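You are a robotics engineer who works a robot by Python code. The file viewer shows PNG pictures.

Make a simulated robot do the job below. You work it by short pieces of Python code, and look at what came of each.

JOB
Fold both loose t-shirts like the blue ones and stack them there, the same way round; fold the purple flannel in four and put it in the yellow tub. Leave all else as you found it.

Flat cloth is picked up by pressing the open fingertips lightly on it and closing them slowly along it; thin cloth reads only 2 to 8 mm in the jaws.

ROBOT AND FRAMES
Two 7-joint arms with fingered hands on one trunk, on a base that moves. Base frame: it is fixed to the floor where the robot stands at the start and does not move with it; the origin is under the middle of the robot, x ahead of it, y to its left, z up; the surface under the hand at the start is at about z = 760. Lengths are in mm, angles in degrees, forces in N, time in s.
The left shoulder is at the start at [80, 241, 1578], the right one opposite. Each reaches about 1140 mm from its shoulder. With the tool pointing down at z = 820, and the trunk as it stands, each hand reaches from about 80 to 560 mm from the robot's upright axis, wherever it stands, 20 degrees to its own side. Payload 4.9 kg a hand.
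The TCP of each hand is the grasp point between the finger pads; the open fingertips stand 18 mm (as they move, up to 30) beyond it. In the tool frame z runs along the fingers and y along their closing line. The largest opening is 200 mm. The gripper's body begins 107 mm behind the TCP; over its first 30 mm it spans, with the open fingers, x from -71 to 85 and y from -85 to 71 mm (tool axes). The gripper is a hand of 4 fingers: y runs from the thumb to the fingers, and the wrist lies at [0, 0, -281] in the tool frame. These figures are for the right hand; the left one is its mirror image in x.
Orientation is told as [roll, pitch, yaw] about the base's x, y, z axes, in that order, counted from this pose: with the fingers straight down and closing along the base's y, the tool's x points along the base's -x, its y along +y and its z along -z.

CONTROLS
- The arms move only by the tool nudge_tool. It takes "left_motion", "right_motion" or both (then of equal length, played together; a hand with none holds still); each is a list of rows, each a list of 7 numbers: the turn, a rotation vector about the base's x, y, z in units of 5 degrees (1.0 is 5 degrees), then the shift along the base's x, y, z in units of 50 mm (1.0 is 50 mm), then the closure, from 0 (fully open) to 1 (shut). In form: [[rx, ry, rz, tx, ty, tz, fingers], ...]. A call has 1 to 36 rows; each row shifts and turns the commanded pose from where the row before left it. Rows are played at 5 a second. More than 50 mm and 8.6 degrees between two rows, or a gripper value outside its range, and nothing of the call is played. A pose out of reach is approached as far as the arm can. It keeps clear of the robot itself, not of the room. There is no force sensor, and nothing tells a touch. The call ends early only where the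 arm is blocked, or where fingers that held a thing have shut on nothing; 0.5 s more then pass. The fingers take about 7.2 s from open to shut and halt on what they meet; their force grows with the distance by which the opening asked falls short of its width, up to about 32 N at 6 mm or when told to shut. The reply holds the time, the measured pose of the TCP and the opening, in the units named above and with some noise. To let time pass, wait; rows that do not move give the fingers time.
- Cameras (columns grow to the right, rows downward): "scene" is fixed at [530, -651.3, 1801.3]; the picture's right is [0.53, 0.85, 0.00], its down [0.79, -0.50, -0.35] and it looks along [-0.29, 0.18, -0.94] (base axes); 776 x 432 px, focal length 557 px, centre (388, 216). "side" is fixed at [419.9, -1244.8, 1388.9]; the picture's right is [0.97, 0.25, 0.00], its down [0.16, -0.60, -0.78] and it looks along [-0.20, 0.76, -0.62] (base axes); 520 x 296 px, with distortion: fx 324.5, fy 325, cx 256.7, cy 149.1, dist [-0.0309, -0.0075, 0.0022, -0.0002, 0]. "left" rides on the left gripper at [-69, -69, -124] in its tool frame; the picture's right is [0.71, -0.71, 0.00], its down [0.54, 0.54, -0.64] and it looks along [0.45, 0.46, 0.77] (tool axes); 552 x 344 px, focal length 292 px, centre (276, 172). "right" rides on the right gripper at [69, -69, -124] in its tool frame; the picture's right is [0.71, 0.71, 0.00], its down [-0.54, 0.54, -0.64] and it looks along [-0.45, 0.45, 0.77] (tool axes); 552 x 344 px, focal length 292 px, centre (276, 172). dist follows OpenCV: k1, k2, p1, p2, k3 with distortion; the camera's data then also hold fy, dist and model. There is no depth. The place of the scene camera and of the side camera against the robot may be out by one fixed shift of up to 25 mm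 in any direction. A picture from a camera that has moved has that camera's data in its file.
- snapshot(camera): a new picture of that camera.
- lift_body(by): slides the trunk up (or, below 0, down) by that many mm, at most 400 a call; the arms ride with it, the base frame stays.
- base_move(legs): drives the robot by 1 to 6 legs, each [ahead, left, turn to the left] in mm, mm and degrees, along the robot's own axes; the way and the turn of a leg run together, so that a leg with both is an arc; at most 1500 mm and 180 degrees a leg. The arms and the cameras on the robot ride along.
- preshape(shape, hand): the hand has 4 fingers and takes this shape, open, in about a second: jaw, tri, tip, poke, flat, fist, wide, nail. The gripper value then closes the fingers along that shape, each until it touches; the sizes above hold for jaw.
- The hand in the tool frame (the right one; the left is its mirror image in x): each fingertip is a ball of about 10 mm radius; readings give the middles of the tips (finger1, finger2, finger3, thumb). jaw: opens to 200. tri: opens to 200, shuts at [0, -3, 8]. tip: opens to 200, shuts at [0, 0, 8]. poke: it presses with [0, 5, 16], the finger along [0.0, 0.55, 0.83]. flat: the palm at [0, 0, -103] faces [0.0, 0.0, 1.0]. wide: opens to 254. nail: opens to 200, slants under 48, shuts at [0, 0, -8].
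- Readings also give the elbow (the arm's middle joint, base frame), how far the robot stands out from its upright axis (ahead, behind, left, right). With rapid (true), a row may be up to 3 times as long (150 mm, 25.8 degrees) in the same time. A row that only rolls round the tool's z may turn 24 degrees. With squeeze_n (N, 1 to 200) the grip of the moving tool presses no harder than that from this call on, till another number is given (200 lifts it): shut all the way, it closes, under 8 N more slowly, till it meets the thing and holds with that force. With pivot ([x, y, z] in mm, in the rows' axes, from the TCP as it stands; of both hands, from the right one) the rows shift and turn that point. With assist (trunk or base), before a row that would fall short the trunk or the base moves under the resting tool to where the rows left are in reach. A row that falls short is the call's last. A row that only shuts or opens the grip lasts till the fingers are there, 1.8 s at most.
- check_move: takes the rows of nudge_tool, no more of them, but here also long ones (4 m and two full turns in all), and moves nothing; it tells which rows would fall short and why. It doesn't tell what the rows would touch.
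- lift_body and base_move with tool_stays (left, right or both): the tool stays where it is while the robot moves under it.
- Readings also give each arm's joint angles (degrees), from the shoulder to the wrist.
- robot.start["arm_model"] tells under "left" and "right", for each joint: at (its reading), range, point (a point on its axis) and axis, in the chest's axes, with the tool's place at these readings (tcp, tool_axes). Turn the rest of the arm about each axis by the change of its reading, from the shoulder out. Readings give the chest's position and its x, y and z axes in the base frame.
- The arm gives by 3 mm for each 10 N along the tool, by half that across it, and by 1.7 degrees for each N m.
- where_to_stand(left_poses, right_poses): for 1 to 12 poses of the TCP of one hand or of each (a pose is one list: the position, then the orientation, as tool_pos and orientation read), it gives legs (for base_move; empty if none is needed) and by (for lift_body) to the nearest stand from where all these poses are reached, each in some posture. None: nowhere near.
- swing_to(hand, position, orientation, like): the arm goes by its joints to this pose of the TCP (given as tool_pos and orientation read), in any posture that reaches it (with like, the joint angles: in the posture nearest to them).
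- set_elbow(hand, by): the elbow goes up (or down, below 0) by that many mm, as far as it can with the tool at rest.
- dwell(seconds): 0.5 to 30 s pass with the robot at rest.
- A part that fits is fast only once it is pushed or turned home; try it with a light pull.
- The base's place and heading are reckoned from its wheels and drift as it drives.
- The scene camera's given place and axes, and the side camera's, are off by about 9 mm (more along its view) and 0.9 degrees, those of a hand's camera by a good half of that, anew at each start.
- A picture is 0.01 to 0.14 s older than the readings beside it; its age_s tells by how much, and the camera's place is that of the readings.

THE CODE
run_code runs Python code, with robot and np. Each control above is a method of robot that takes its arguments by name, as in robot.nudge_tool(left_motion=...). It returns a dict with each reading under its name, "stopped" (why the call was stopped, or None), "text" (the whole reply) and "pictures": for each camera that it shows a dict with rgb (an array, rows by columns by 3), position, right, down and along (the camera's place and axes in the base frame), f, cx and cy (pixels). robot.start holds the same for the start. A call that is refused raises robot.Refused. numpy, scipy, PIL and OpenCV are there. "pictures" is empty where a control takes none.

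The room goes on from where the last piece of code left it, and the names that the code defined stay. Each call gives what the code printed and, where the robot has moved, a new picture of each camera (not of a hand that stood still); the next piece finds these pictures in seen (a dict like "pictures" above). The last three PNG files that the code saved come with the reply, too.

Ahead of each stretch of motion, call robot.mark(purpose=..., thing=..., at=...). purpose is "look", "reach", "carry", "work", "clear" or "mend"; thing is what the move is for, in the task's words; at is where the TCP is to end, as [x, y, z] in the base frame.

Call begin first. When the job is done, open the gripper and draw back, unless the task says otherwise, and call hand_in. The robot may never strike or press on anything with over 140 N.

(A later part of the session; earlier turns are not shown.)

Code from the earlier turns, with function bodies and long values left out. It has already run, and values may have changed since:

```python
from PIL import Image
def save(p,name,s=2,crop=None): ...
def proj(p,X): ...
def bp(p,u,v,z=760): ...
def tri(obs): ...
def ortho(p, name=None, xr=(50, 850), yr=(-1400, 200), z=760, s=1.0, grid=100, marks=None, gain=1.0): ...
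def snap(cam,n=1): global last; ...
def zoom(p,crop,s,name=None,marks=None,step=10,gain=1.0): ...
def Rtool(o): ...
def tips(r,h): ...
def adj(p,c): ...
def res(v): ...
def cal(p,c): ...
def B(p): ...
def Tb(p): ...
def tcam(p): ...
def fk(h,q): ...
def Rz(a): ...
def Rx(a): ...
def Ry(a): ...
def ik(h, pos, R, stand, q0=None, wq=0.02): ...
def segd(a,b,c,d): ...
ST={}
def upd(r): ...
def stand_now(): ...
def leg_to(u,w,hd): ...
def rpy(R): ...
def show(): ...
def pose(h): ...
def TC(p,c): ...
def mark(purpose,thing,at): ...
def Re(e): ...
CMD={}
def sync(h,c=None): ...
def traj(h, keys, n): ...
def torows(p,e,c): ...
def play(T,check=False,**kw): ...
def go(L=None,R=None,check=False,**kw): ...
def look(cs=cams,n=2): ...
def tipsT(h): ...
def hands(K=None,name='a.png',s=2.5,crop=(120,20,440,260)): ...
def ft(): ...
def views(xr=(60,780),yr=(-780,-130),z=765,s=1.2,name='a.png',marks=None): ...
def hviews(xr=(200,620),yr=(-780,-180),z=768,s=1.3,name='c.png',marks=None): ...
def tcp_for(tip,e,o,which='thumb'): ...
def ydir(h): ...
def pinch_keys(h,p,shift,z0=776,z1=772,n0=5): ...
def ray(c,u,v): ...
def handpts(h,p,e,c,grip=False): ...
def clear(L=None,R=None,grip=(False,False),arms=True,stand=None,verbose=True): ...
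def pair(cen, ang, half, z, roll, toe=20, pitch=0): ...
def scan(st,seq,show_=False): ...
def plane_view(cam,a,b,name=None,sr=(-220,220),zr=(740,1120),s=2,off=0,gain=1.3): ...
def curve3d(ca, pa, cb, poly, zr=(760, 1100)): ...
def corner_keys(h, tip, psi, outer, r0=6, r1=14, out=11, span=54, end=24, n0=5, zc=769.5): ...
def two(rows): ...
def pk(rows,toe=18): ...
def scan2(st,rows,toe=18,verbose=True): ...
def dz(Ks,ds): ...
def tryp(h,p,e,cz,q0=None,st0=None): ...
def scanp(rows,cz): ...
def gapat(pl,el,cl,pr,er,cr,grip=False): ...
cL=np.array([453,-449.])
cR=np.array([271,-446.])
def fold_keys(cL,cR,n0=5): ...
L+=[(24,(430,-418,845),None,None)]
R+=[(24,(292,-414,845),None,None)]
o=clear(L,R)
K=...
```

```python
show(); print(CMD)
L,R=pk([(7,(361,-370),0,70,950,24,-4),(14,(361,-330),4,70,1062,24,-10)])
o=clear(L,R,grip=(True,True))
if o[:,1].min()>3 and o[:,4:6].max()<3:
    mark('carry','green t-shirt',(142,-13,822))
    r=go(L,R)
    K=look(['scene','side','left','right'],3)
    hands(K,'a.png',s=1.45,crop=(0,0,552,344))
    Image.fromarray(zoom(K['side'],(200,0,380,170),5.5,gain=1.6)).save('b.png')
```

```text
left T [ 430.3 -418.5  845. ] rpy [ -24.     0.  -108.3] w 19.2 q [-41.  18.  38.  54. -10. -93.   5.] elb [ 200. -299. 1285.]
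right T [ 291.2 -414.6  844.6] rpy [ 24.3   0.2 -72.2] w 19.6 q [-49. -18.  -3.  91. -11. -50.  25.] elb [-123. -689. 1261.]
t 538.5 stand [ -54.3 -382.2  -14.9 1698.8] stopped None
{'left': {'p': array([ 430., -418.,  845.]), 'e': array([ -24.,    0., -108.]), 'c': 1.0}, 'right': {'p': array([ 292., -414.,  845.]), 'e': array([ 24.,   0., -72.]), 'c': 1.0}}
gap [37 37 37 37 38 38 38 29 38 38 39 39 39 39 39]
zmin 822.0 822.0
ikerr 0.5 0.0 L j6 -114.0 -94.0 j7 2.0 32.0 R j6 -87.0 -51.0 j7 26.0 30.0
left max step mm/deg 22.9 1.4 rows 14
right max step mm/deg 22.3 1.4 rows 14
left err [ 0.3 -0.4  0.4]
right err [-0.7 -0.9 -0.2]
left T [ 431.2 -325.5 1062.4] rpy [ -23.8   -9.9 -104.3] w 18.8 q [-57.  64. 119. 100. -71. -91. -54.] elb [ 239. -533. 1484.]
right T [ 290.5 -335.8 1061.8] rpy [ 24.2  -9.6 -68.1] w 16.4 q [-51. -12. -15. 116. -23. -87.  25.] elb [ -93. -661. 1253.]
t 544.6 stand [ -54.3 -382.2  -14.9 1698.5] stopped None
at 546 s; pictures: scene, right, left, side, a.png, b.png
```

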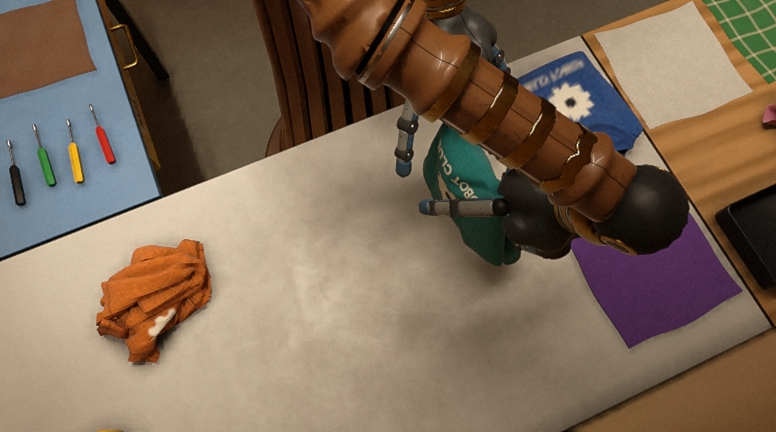

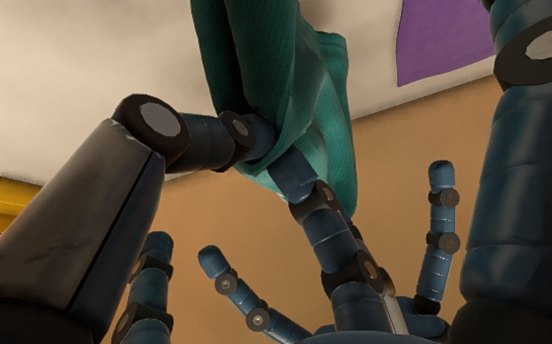

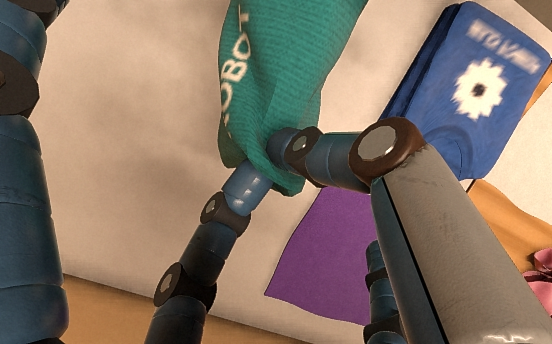

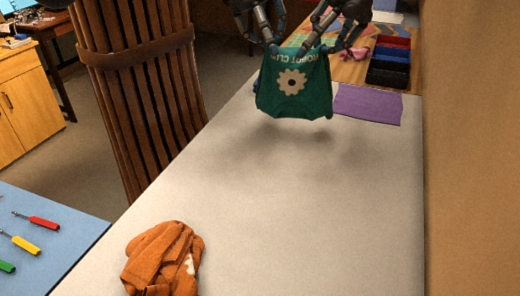

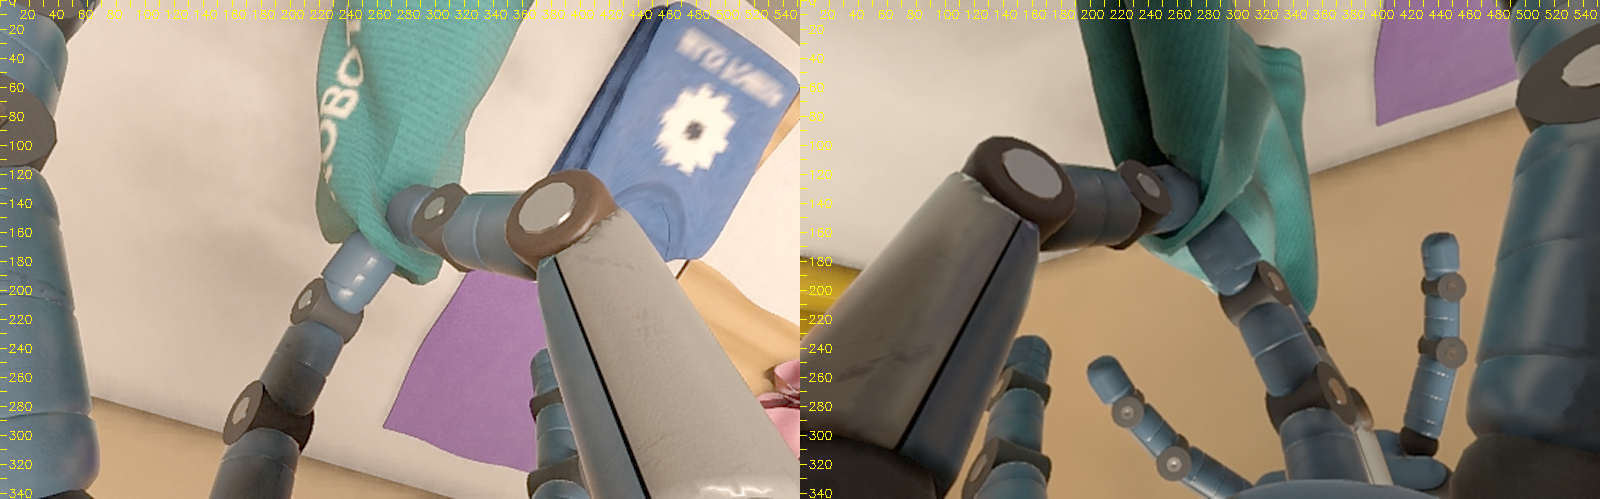

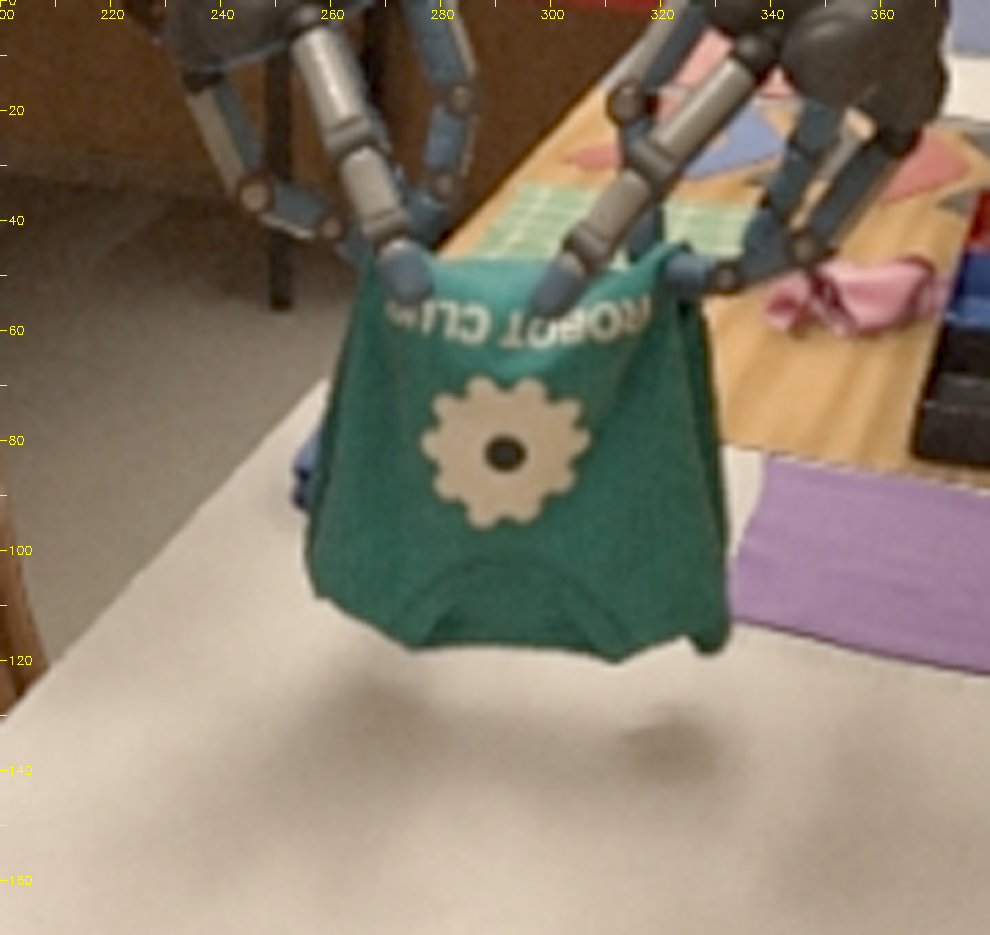

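```python
rows=[(6,(372,-270),22,70,1075,24,-18),(14,(386,-110),62,70,1078,24,-14),(21,(388,-14),90,70,1068,24,-8)]
L,R=pk(rows)
o=clear(L,R,grip=(True,True)); scan2(stand_now(),rows)
qn=np.array([-45,0,40,100,5,-105,15.])
for rw in [(0,(361,-330),4,70,1062,24,-10),(0,(361,-330),4,70,1062,24,-20)]+rows:
    l,_=pk([rw]); q,er,pts=ik('left',l[0][1],Re(l[0][2]),stand_now(),qn); qn=q; print(round(er),q.round(),pts[1].round())
r=robot.check_move(left_motion=torows(*traj('left',L,21)),right_motion=torows(*traj('right',R,21))); print(r['text'])
```

```text
gap [39 39 39 39 40 41 41 40 39 39 38 38 39 39 40 39 38 37 37 35 30 28]
zmin 1021.0 1021.0
ikerr 0.0 0.0 L j6 -101.0 -91.0 j7 -60.0 -35.0 R j6 -88.0 -78.0 j7 -61.0 26.0
l    0 [-42  63 121 104 -66 -98 -60] elb [ 333 -476 1478]  r    0 [-55  -9 -16 113 -25 -85   9] elb [ -63 -646 1251]  
l    0 [ -13   60  119  107  -61 -101  -50] elb [ 437 -318 1457]  r    0 [-51   4 -14 102   1 -78 -32] elb [  13 -590 1255]  
l    0 [  3  59 118 104 -59 -99 -35] elb [ 463 -211 1455]  r    0 [-50  21 -15  79  22 -80 -60] elb [ 118 -517 1295]  
11 [-106.  -23.   85.  102.   44. -114.   30.] [ 212.  -46. 1285.]
0 [-106.  -22.   90.   98.   50. -113.   23.] [ 211.  -48. 1284.]
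0 [ -85.  -22.   83.  104.   50. -114.   30.] [ 156.  -20. 1281.]
0 [ -50.  -25.   78.  107.   51. -111.   41.] [  50.    8. 1288.]
0 [ -39.  -24.   83.  104.   48. -109.   53.] [  17.   -5. 1287.]
every row is in reach
left fingertips at the last pose, as now bent (base frame): [[496.0, -54.0, 1079.0], [396.0, 4.0, 1062.0], [290.0, 45.0, 1046.0], [386.0, -14.0, 1069.0]]
right fingertips at the last pose, as now bent (base frame): [[261.0, -159.0, 1046.0], [371.0, -132.0, 1069.0], [486.0, -118.0, 1078.0], [376.0, -151.0, 1058.0]]
at 546 s; pictures: scene, side
```

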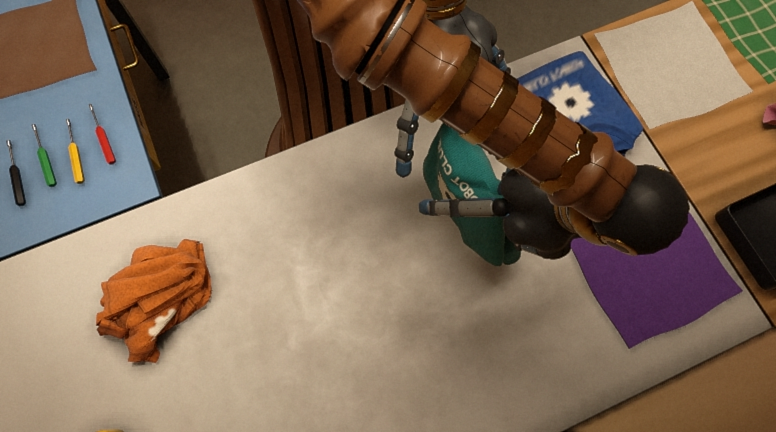

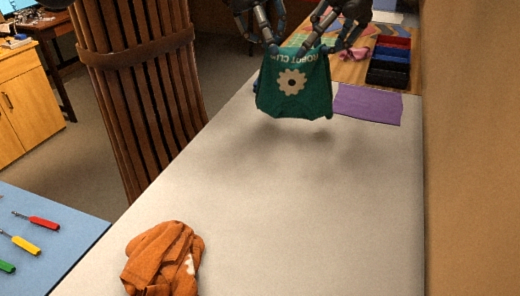

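```python
rows_all=[(0,(361,-330),4,70,1062,24,-10),(6,(372,-270),22,70,1070,24,-18),(14,(386,-110),62,70,1072,24,-14),(21,(388,-14),90,70,1062,24,-8),(25,(365,-12),90,70,1015,24,-6),(30,(252,-12),90,70,925,24,-3),(35,(142,-12),90,70,822,24,0)]
for cz in (1740,1770):
    s=list(stand_now()); s[3]=cz; q={'left':np.array([-45,0,40,95,5,-105,15.]),'right':np.array(ST['right_joint angles'],float)}
    print(cz)
    for rw in rows_all:
        l,r_=pk([rw]); t=''
        for h,k in(('left',l[0]),('right',r_[0])):
            q[h],er,pts=ik(h,k[1],Re(k[2]),s,q[h]); t+=f"{h[0]} {er:4.0f} {q[h].round().astype(int)} elb {pts[1].round().astype(int)}  "
        print(t)
```

```text
1740
l    8 [-106  -16   90   97   34 -114   22] elb [ 188  -87 1310]  r    0 [-52 -12 -16 110 -23 -82  27] elb [ -87 -662 1295]  
l    0 [ -81  -15   83   98   41 -113   22] elb [ 141  -62 1308]  r    0 [-55  -9 -16 108 -25 -79  12] elb [ -67 -650 1293]  
l    0 [ -47  -20   77  101   44 -109   34] elb [  56  -27 1316]  r    0 [-51   3 -14  96   1 -72 -32] elb [   9 -593 1296]  
l    0 [ -36  -19   83   98   42 -107   46] elb [  33  -37 1315]  r    0 [-50  21 -15  73  22 -74 -62] elb [ 117 -516 1336]  
l    0 [ -33  -20   77   93   40 -103   44] elb [  22  -39 1316]  r    0 [-52  20 -15  67  23 -69 -62] elb [ 112 -513 1335]  
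l    0 [-18 -27  59  87  42 -90  38] elb [ -49  -40 1333]  r    0 [-58  14 -17  63  23 -60 -57] elb [  67 -527 1318]  
l    0 [-14 -29  54  71  42 -77  29] elb [ -67  -47 1337]  r    0 [-68  16 -20  45  28 -43 -53] elb [  50 -502 1321]  
1770
l    0 [  64   11  -77   90   27 -114   15] elb [ 181 -126 1333]  r    0 [-52 -12 -15 106 -23 -78  29] elb [ -87 -663 1325]  
l    0 [ 101   10  -94   94   33 -113   14] elb [ 134 -102 1329]  r    0 [-55  -9 -16 103 -25 -75  13] elb [ -68 -650 1323]  
l    0 [ -29   -6   72   97   27 -114   19] elb [  91 -120 1324]  r    0 [-51   3 -14  92   1 -67 -33] elb [   8 -593 1326]  
l    0 [ -10    2   76   94   15 -114   24] elb [ 127 -146 1323]  r    0 [-51  21 -15  68  23 -70 -64] elb [ 119 -514 1368]  
l    0 [ -11   -2   74   89   16 -108   24] elb [ 104 -135 1323]  r    0 [-52  21 -15  61  24 -65 -64] elb [ 116 -508 1368]  
l    0 [ -2 -15  59  81  26 -95  25] elb [  11 -112 1331]  r    0 [-59  16 -17  56  25 -55 -59] elb [  75 -515 1353]  
l    0 [ -3 -17  63  64  25 -80  15] elb [  -5 -103 1336]  r    0 [-72  21 -17  31  35 -36 -59] elb [  62 -465 1368]
at 546 s; pictures: none, as the robot has not moved
```

```python
L,R=pk(rows)
o=clear(L,R,grip=(True,True))
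if o[:,1].min()>3 and o[:,4:6].max()<3:
    mark('carry','green t-shirt',(142,-13,822))
    r=go(L,R)
    K=look(['scene','side','left','right'],3)
    hands(K,'a.png',s=1.45,crop=(0,0,552,344))
    Image.fromarray(zoom(K['side'],(220,0,400,150),6,gain=1.6)).save('b.png')
    Image.fromarray(zoom(K['scene'],(470,20,776,260),4,gain=1.5)).save('c.png')
```

```text
gap [39 39 39 39 40 41 41 40 39 39 38 38 39 39 40 39 38 37 37 35 30 28]
zmin 1021.0 1021.0
ikerr 0.0 0.0 L j6 -101.0 -91.0 j7 -60.0 -35.0 R j6 -88.0 -78.0 j7 -61.0 26.0
left max step mm/deg 27.8 5.5 rows 21
right max step mm/deg 19.0 5.5 rows 21
left err [ 0.5  0.3 -0.5]
right err [-0.5 -0.4 -0.8]
left T [ 388.5   56.3 1067.5] rpy [-23.9  -8.2 -18.2] w 18.8 q [  2.  60. 118. 105. -59. -99. -35.] elb [ 459. -217. 1458.]
right T [ 387.5  -84.4 1067.2] rpy [24.4 -7.7 18. ] w 16.4 q [-53.  20.  -9.  80.  21. -81. -62.] elb [ 104. -515. 1292.]
t 551.2 stand [ -54.3 -382.2  -14.9 1699.9] stopped None
at 552 s; pictures: scene, right, left, side, a.png, b.png, c.png
```

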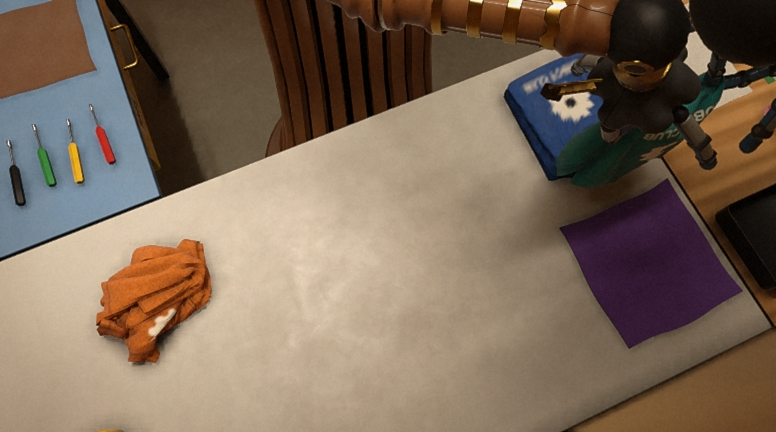

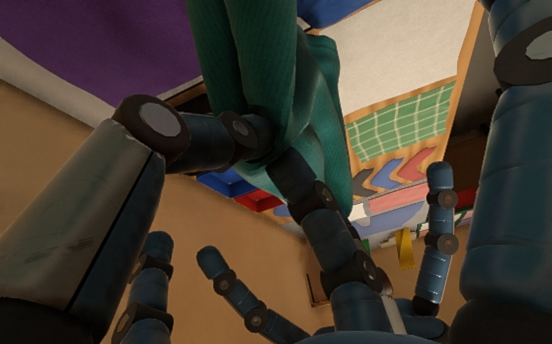

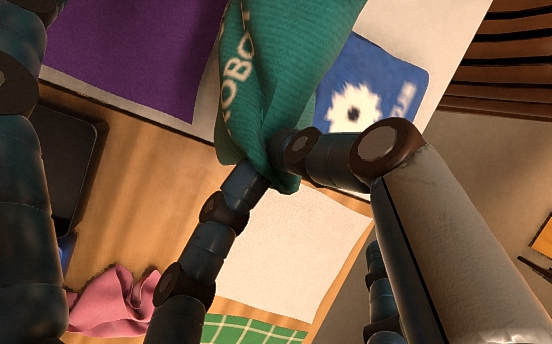

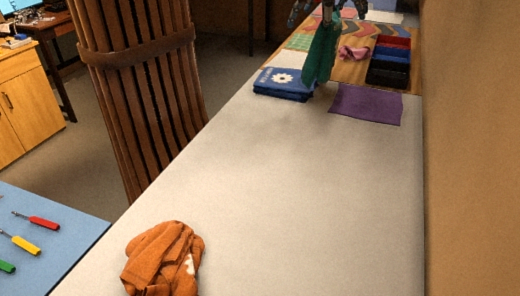

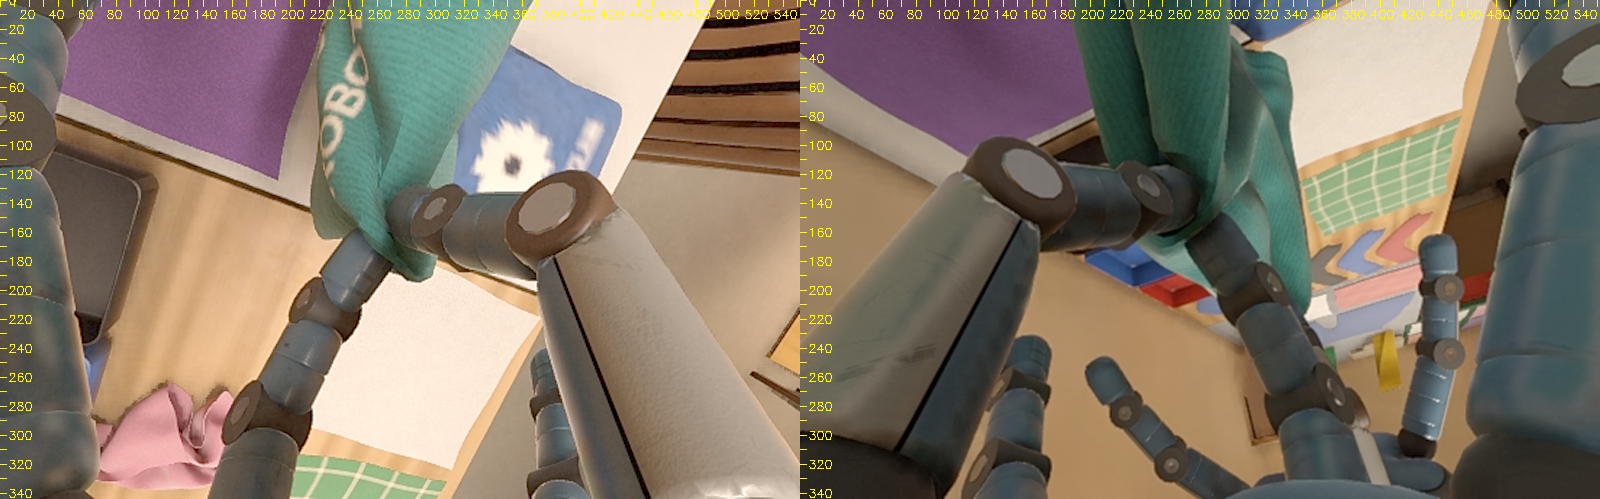

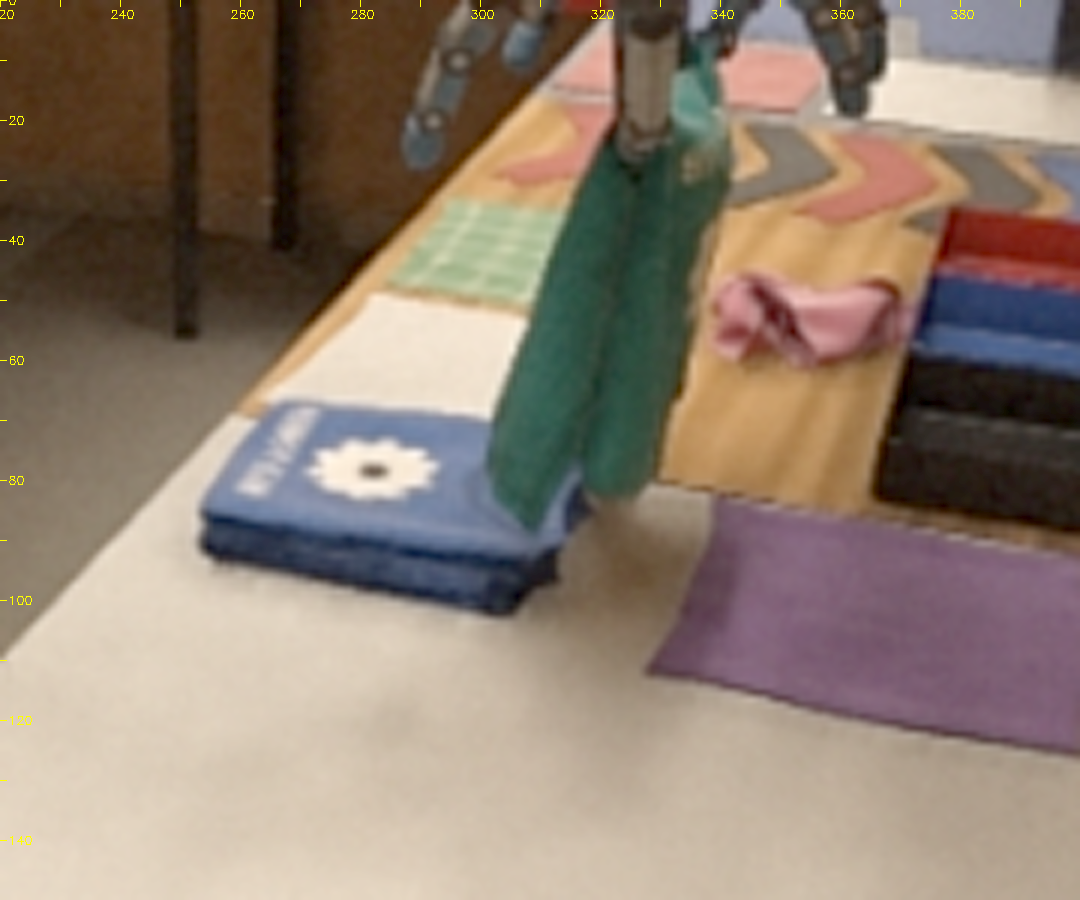

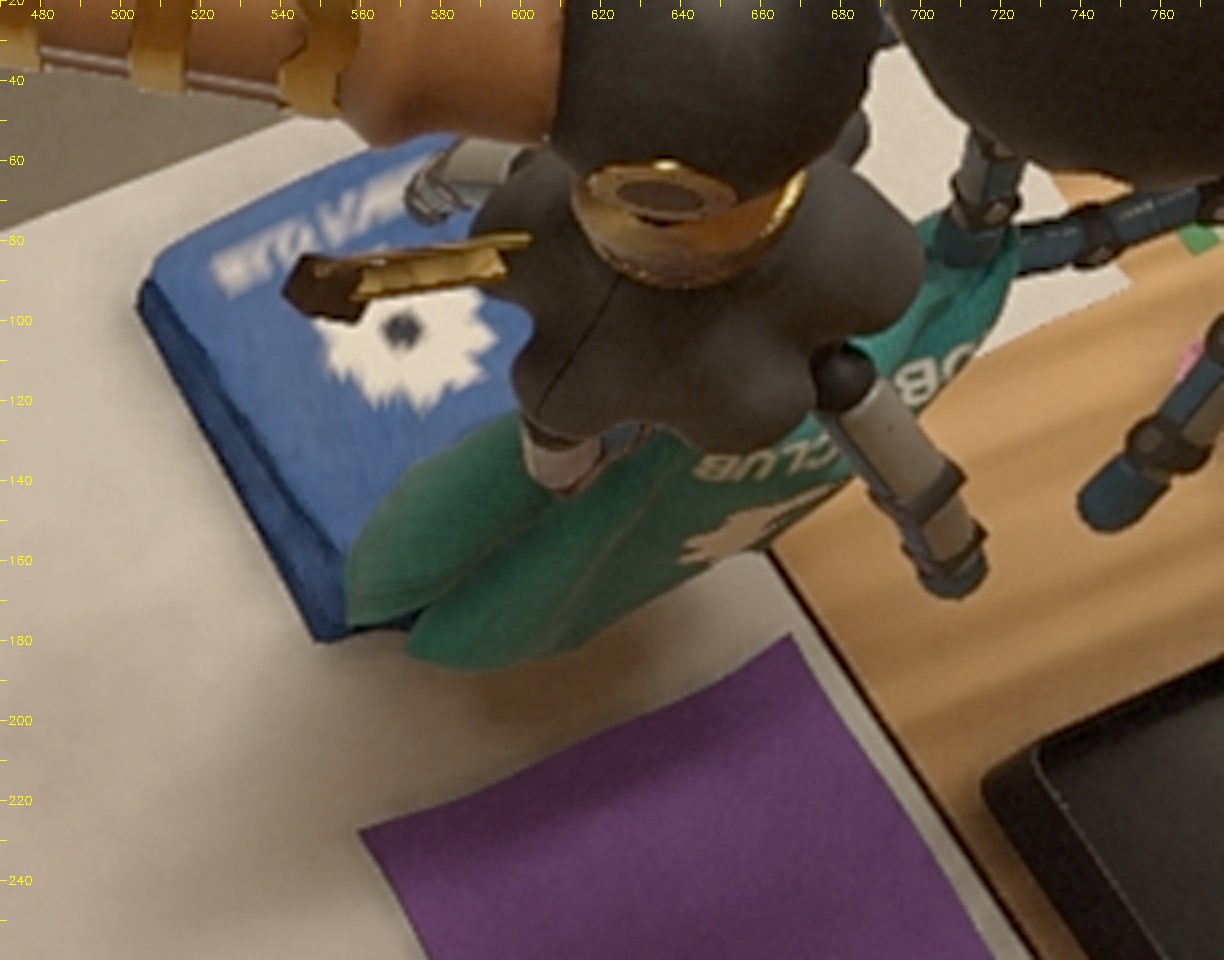

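```python
print(tri([(K['side'],308,88),(K['scene'],557,176)]),tri([(K['side'],320,82),(K['scene'],572,183)]))
rows=[(3,(392,-13),90,70,1042,24,-7),(6,(366,-12),90,70,1010,24,-6),(14,(252,-12),90,70,925,24,-3)]
L,R=pk(rows)
o=clear(L,R,grip=(True,True))
r=robot.check_move(**{h+'_motion':torows(*traj(h,k,21)) for h,k in zip(('left','right'),pk(rows+[(21,(142,-12),90,70,822,24,0)]))}); print(r['text'])
if o[:,1].min()>3 and o[:,4:6].max()<3 and 'every row' in r['text']:
    r=go(L,R)
    K=look(['scene','side','left','right'],3)
    hands(K,'a.png',s=1.45,crop=(0,0,552,344))
    Image.fromarray(zoom(K['side'],(220,0,400,150),6,gain=1.6)).save('b.png')
    Image.fromarray(zoom(K['scene'],(470,20,776,260),4,gain=1.5)).save('c.png')
```

```text
(array([ 365.3, -140.3,  835.2]), [2.6132834209230085, 2.6132834209230777]) (array([ 400.5, -136.1,  865.1]), [1.916344030189229, 1.9163440301892953])
gap [30 31 34 38 39 39 38 38 38 38 38 38 38 38 38]
zmin 901.0 901.0
ikerr 0.0 0.0 L j6 -99.0 -88.0 j7 -38.0 -32.0 R j6 -81.0 -66.0 j7 -63.0 -56.0
every row is in reach
left fingertips at the last pose, as now bent (base frame): [[253.0, -19.0, 816.0], [153.0, 39.0, 815.0], [45.0, 81.0, 816.0], [143.0, 21.0, 823.0]]
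right fingertips at the last pose, as now bent (base frame): [[16.0, -124.0, 816.0], [129.0, -97.0, 822.0], [243.0, -83.0, 816.0], [131.0, -115.0, 812.0]]
left max step mm/deg 23.6 0.5 rows 14
right max step mm/deg 23.6 0.5 rows 14
left err [ 0.2  0.3 -0.2]
right err [-0.5 -1.3 -1.1]
left T [252.2  58.3 924.8] rpy [-24.1  -3.  -18.3] w 18.8 q [  5.  46. 128.  95. -51. -88. -38.] elb [ 387. -188. 1369.]
right T [251.5 -83.3 923.9] rpy [24.4 -2.9 18. ] w 16.4 q [-58.  12. -13.  72.  21. -67. -57.] elb [  46. -541. 1269.]
t 555.2 stand [ -54.3 -382.2  -14.9 1699.3] stopped None
at 555 s; pictures: scene, right, left, side, a.png, b.png, c.png
```

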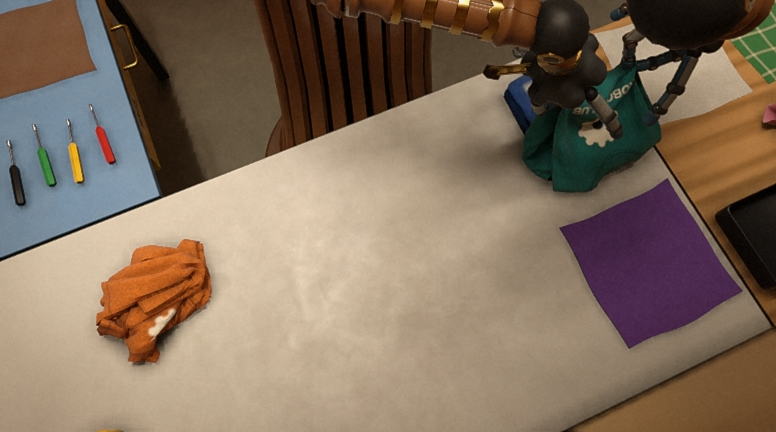

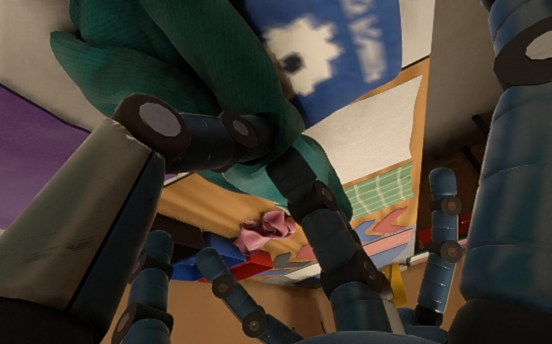

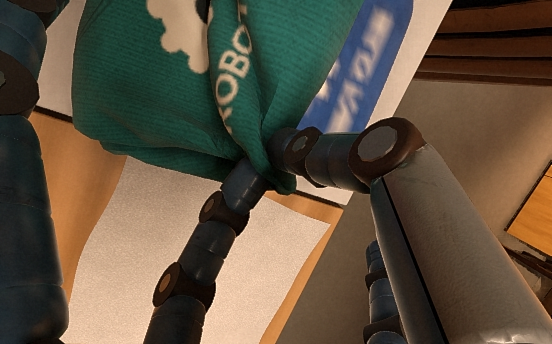

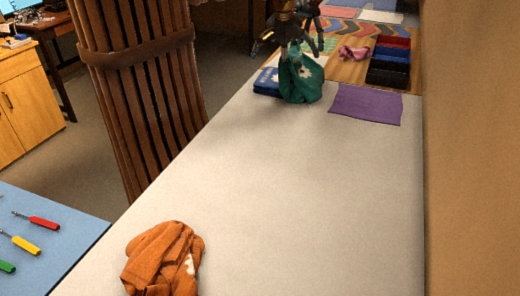

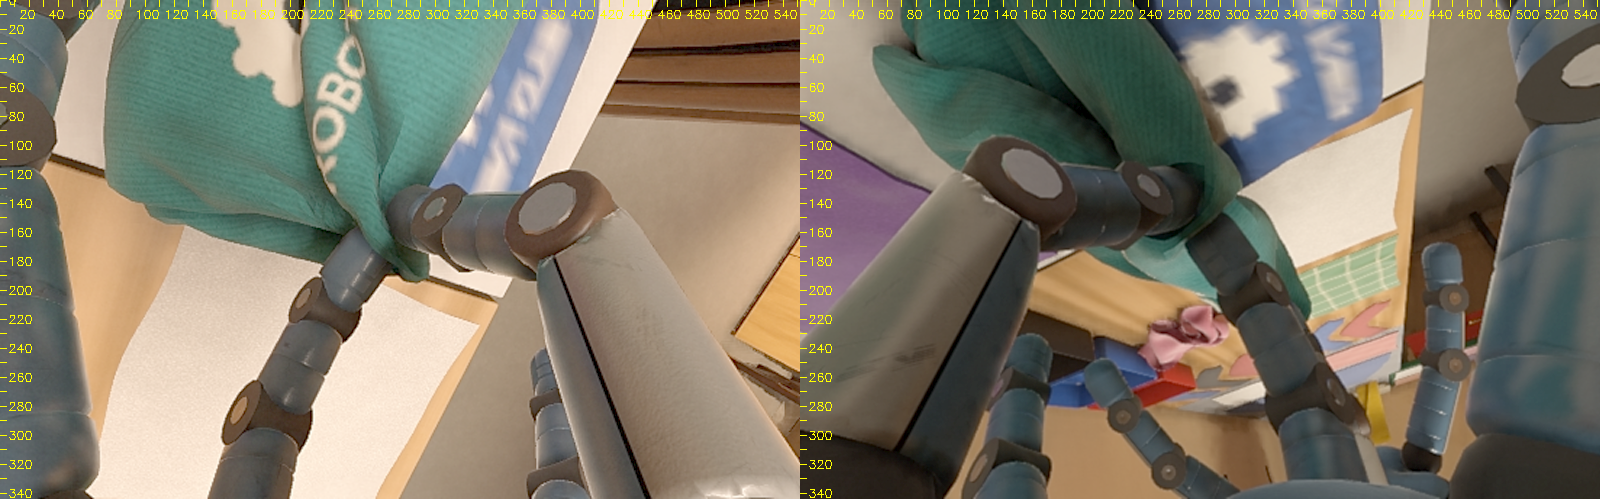

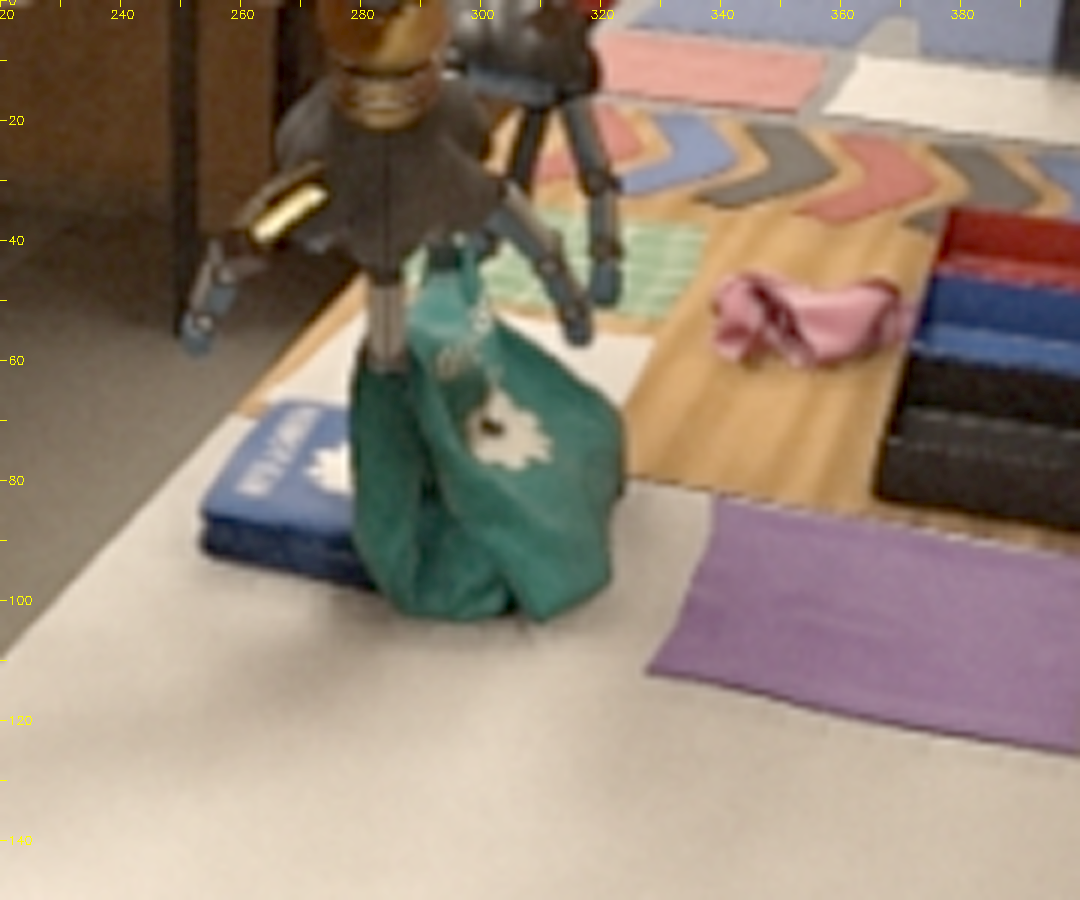

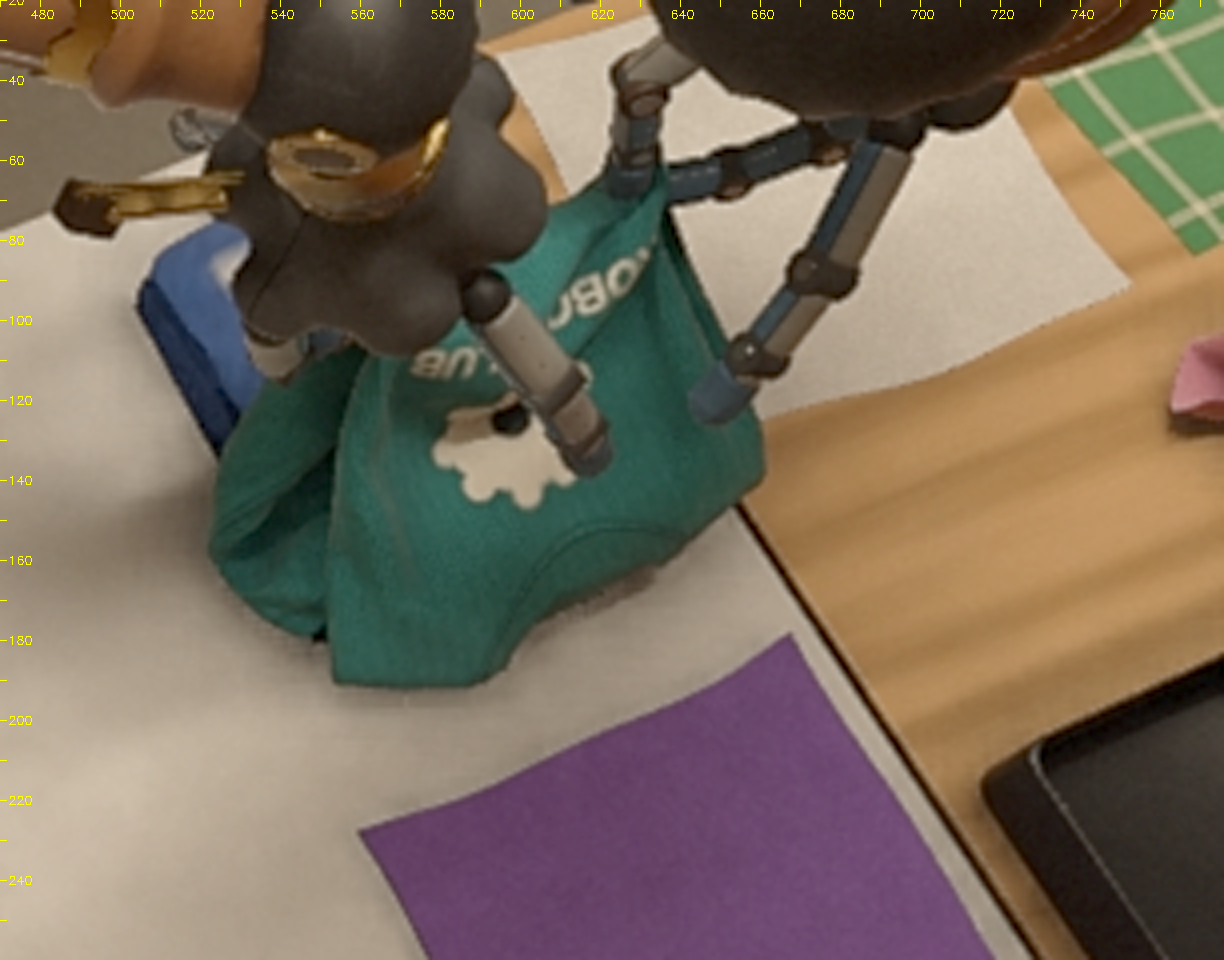

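```python
K=look(['scene','side','left','right'],6)
Image.fromarray(zoom(K['right'],(30,0,400,220),4,gain=2.6)).save('a.png')
Image.fromarray(zoom(K['scene'],(495,60,685,210),7,gain=1.9)).save('c.png')
Image.fromarray(zoom(K['side'],(255,35,335,115),12,gain=2.0)).save('b.png')
print(tri([(K['side'],288,102),(K['scene'],522,158)]),tri([(K['side'],310,103),(K['scene'],553,191),(K['right'],51,33)]),tri([(K['side'],321,96),(K['scene'],590,190)]),tri([(K['side'],324,73),(K['scene'],661,138),(K['left'],73,128)]))
```

```text
(array([ 292.6, -156.7,  773.1]), [3.278555713670213, 3.2785557136701797]) (array([ 374.2, -130.5,  769.3]), [1.466143472984661, 2.282341908151033, 1.2699221690244646]) (array([402.1, -66.4, 773. ]), [1.6873591609178928, 1.6873591609180203]) (array([371. , 108.8, 791.6]), [2.7306859939534185, 4.042584221421922, 3.98013115382045])
at 555 s; pictures: a.png, c.png, b.png
```

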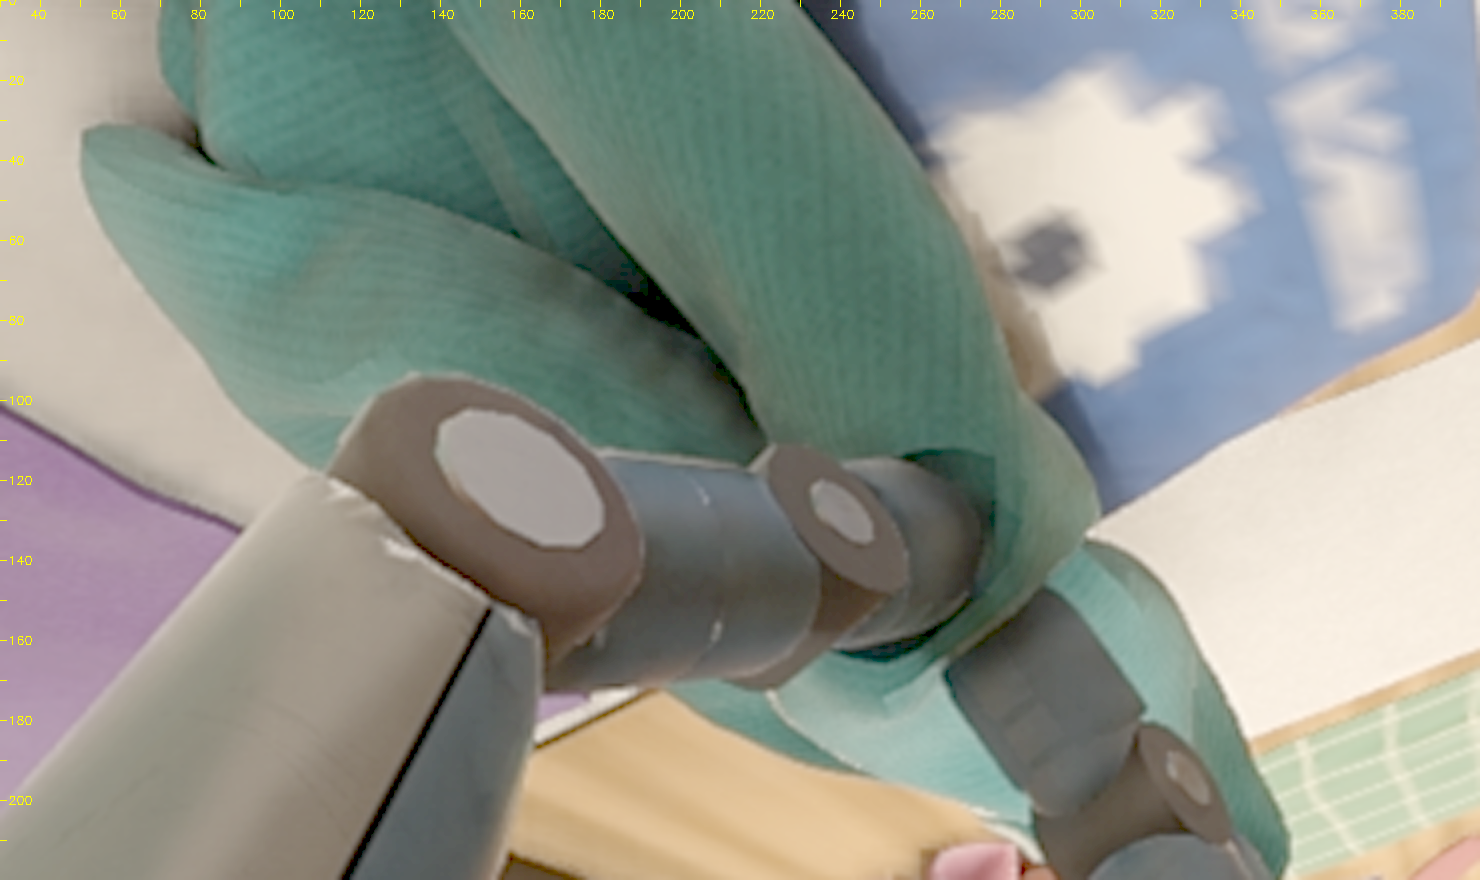

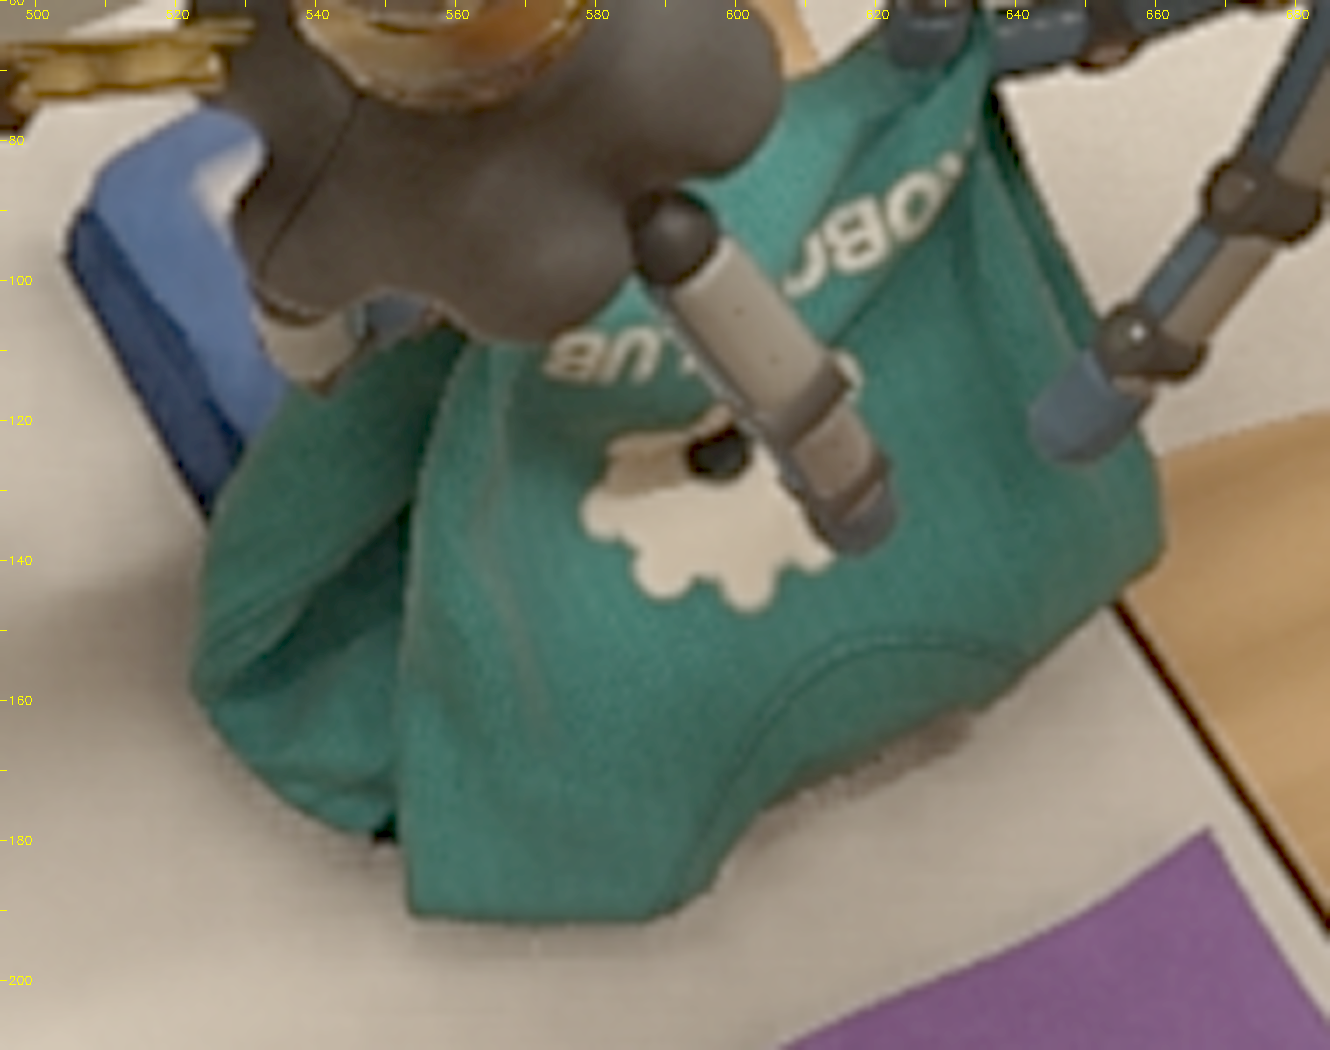

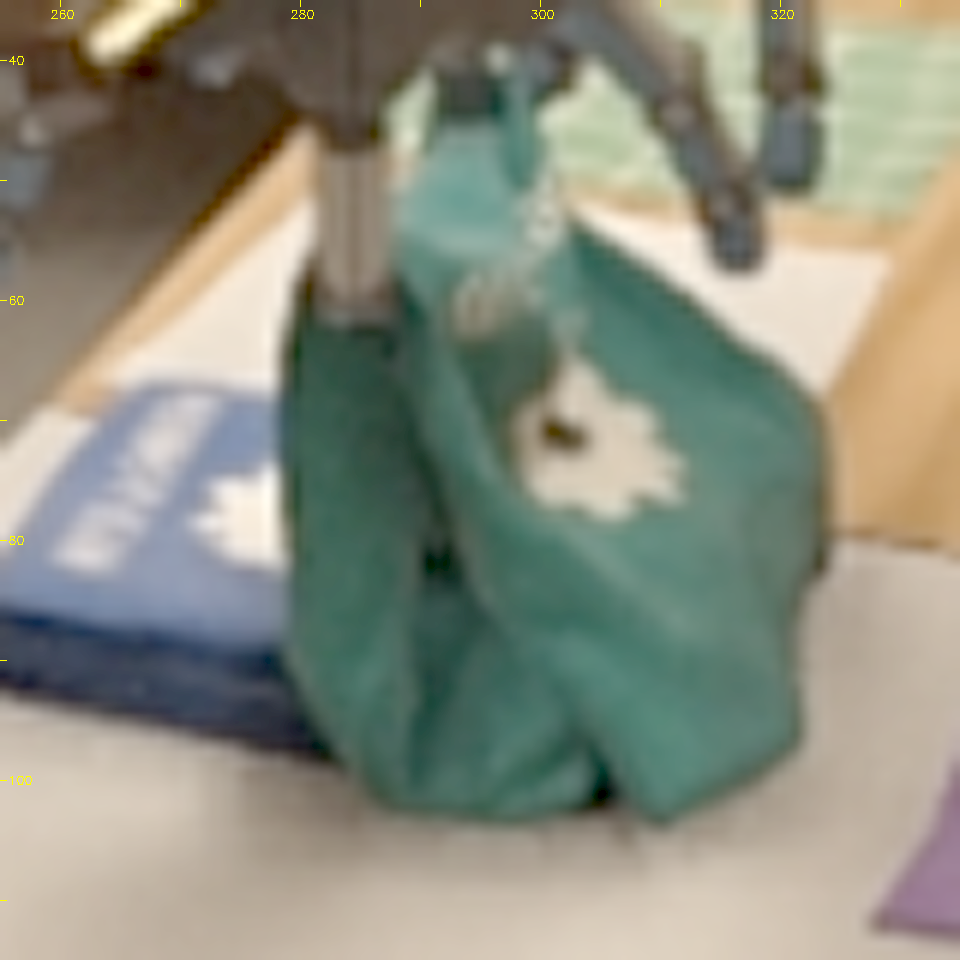

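```python
rows=[(5,(305,-12),90,70,1005,24,-6),(10,(360,-20),88,70,1088,24,-10),(17,(386,-110),62,70,1088,24,-14),(25,(372,-240),18,70,1075,24,-18),(29,(363,-255),2,70,1045,24,-14)]
L,R=pk(rows)
o=clear(L,R,grip=(True,True)); r=go(L,R,check=True)
if o[:,1].min()>3 and o[:,4:6].max()<3 and 'every row' in r['text']:
    mark('mend','green t-shirt',(363,-490,805))
    r=go(L,R)
    K=look(['scene','side','left','right'],3)
    hands(K,'a.png',s=1.45,crop=(0,0,552,344))
    Image.fromarray(zoom(K['side'],(220,0,400,150),6,gain=1.6)).save('b.png')
```

```text
gap [38 38 38 38 38 38 39 39 35 32 35 40 41 41 42 42 41 40 38 36 35 35 36 38 40 41 41 40 40 40]
zmin 901.0 901.0
ikerr 0.0 0.0 L j6 -103.0 -89.0 j7 -65.0 -38.0 R j6 -92.0 -66.0 j7 -57.0 37.0
left max step mm/deg 25.4 6.0 rows 29
right max step mm/deg 25.9 6.0 rows 29
every row is in reach
left fingertips at the last pose, as now bent (base frame): [[348.0, -417.0, 1068.0], [401.0, -319.0, 1039.0], [438.0, -212.0, 1012.0], [384.0, -308.0, 1047.0]]
right fingertips at the last pose, as now bent (base frame): [[235.0, -192.0, 1012.0], [266.0, -299.0, 1046.0], [283.0, -411.0, 1067.0], [248.0, -305.0, 1036.0]]
left max step mm/deg 25.4 6.0 rows 29
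right max step mm/deg 25.9 6.0 rows 29
left err [ 0.5 -0.2  0.4]
right err [ 0.1 -1.8 -0.2]
left T [ 433.4 -252.7 1045.4] rpy [ -24.3  -13.9 -106.1] w 18.8 q [-48.  61. 119.  98. -71. -92. -66.] elb [ 287. -494. 1463.]
right T [ 293.2 -259.3 1044.8] rpy [ 24.4 -13.8 -70. ] w 16.4 q [-57.  -2. -20. 104. -27. -91.  36.] elb [ -34. -610. 1251.]
t 561.6 stand [ -54.3 -382.2  -14.9 1699. ] stopped None
at 563 s; pictures: scene, right, left, side, a.png, b.png
```

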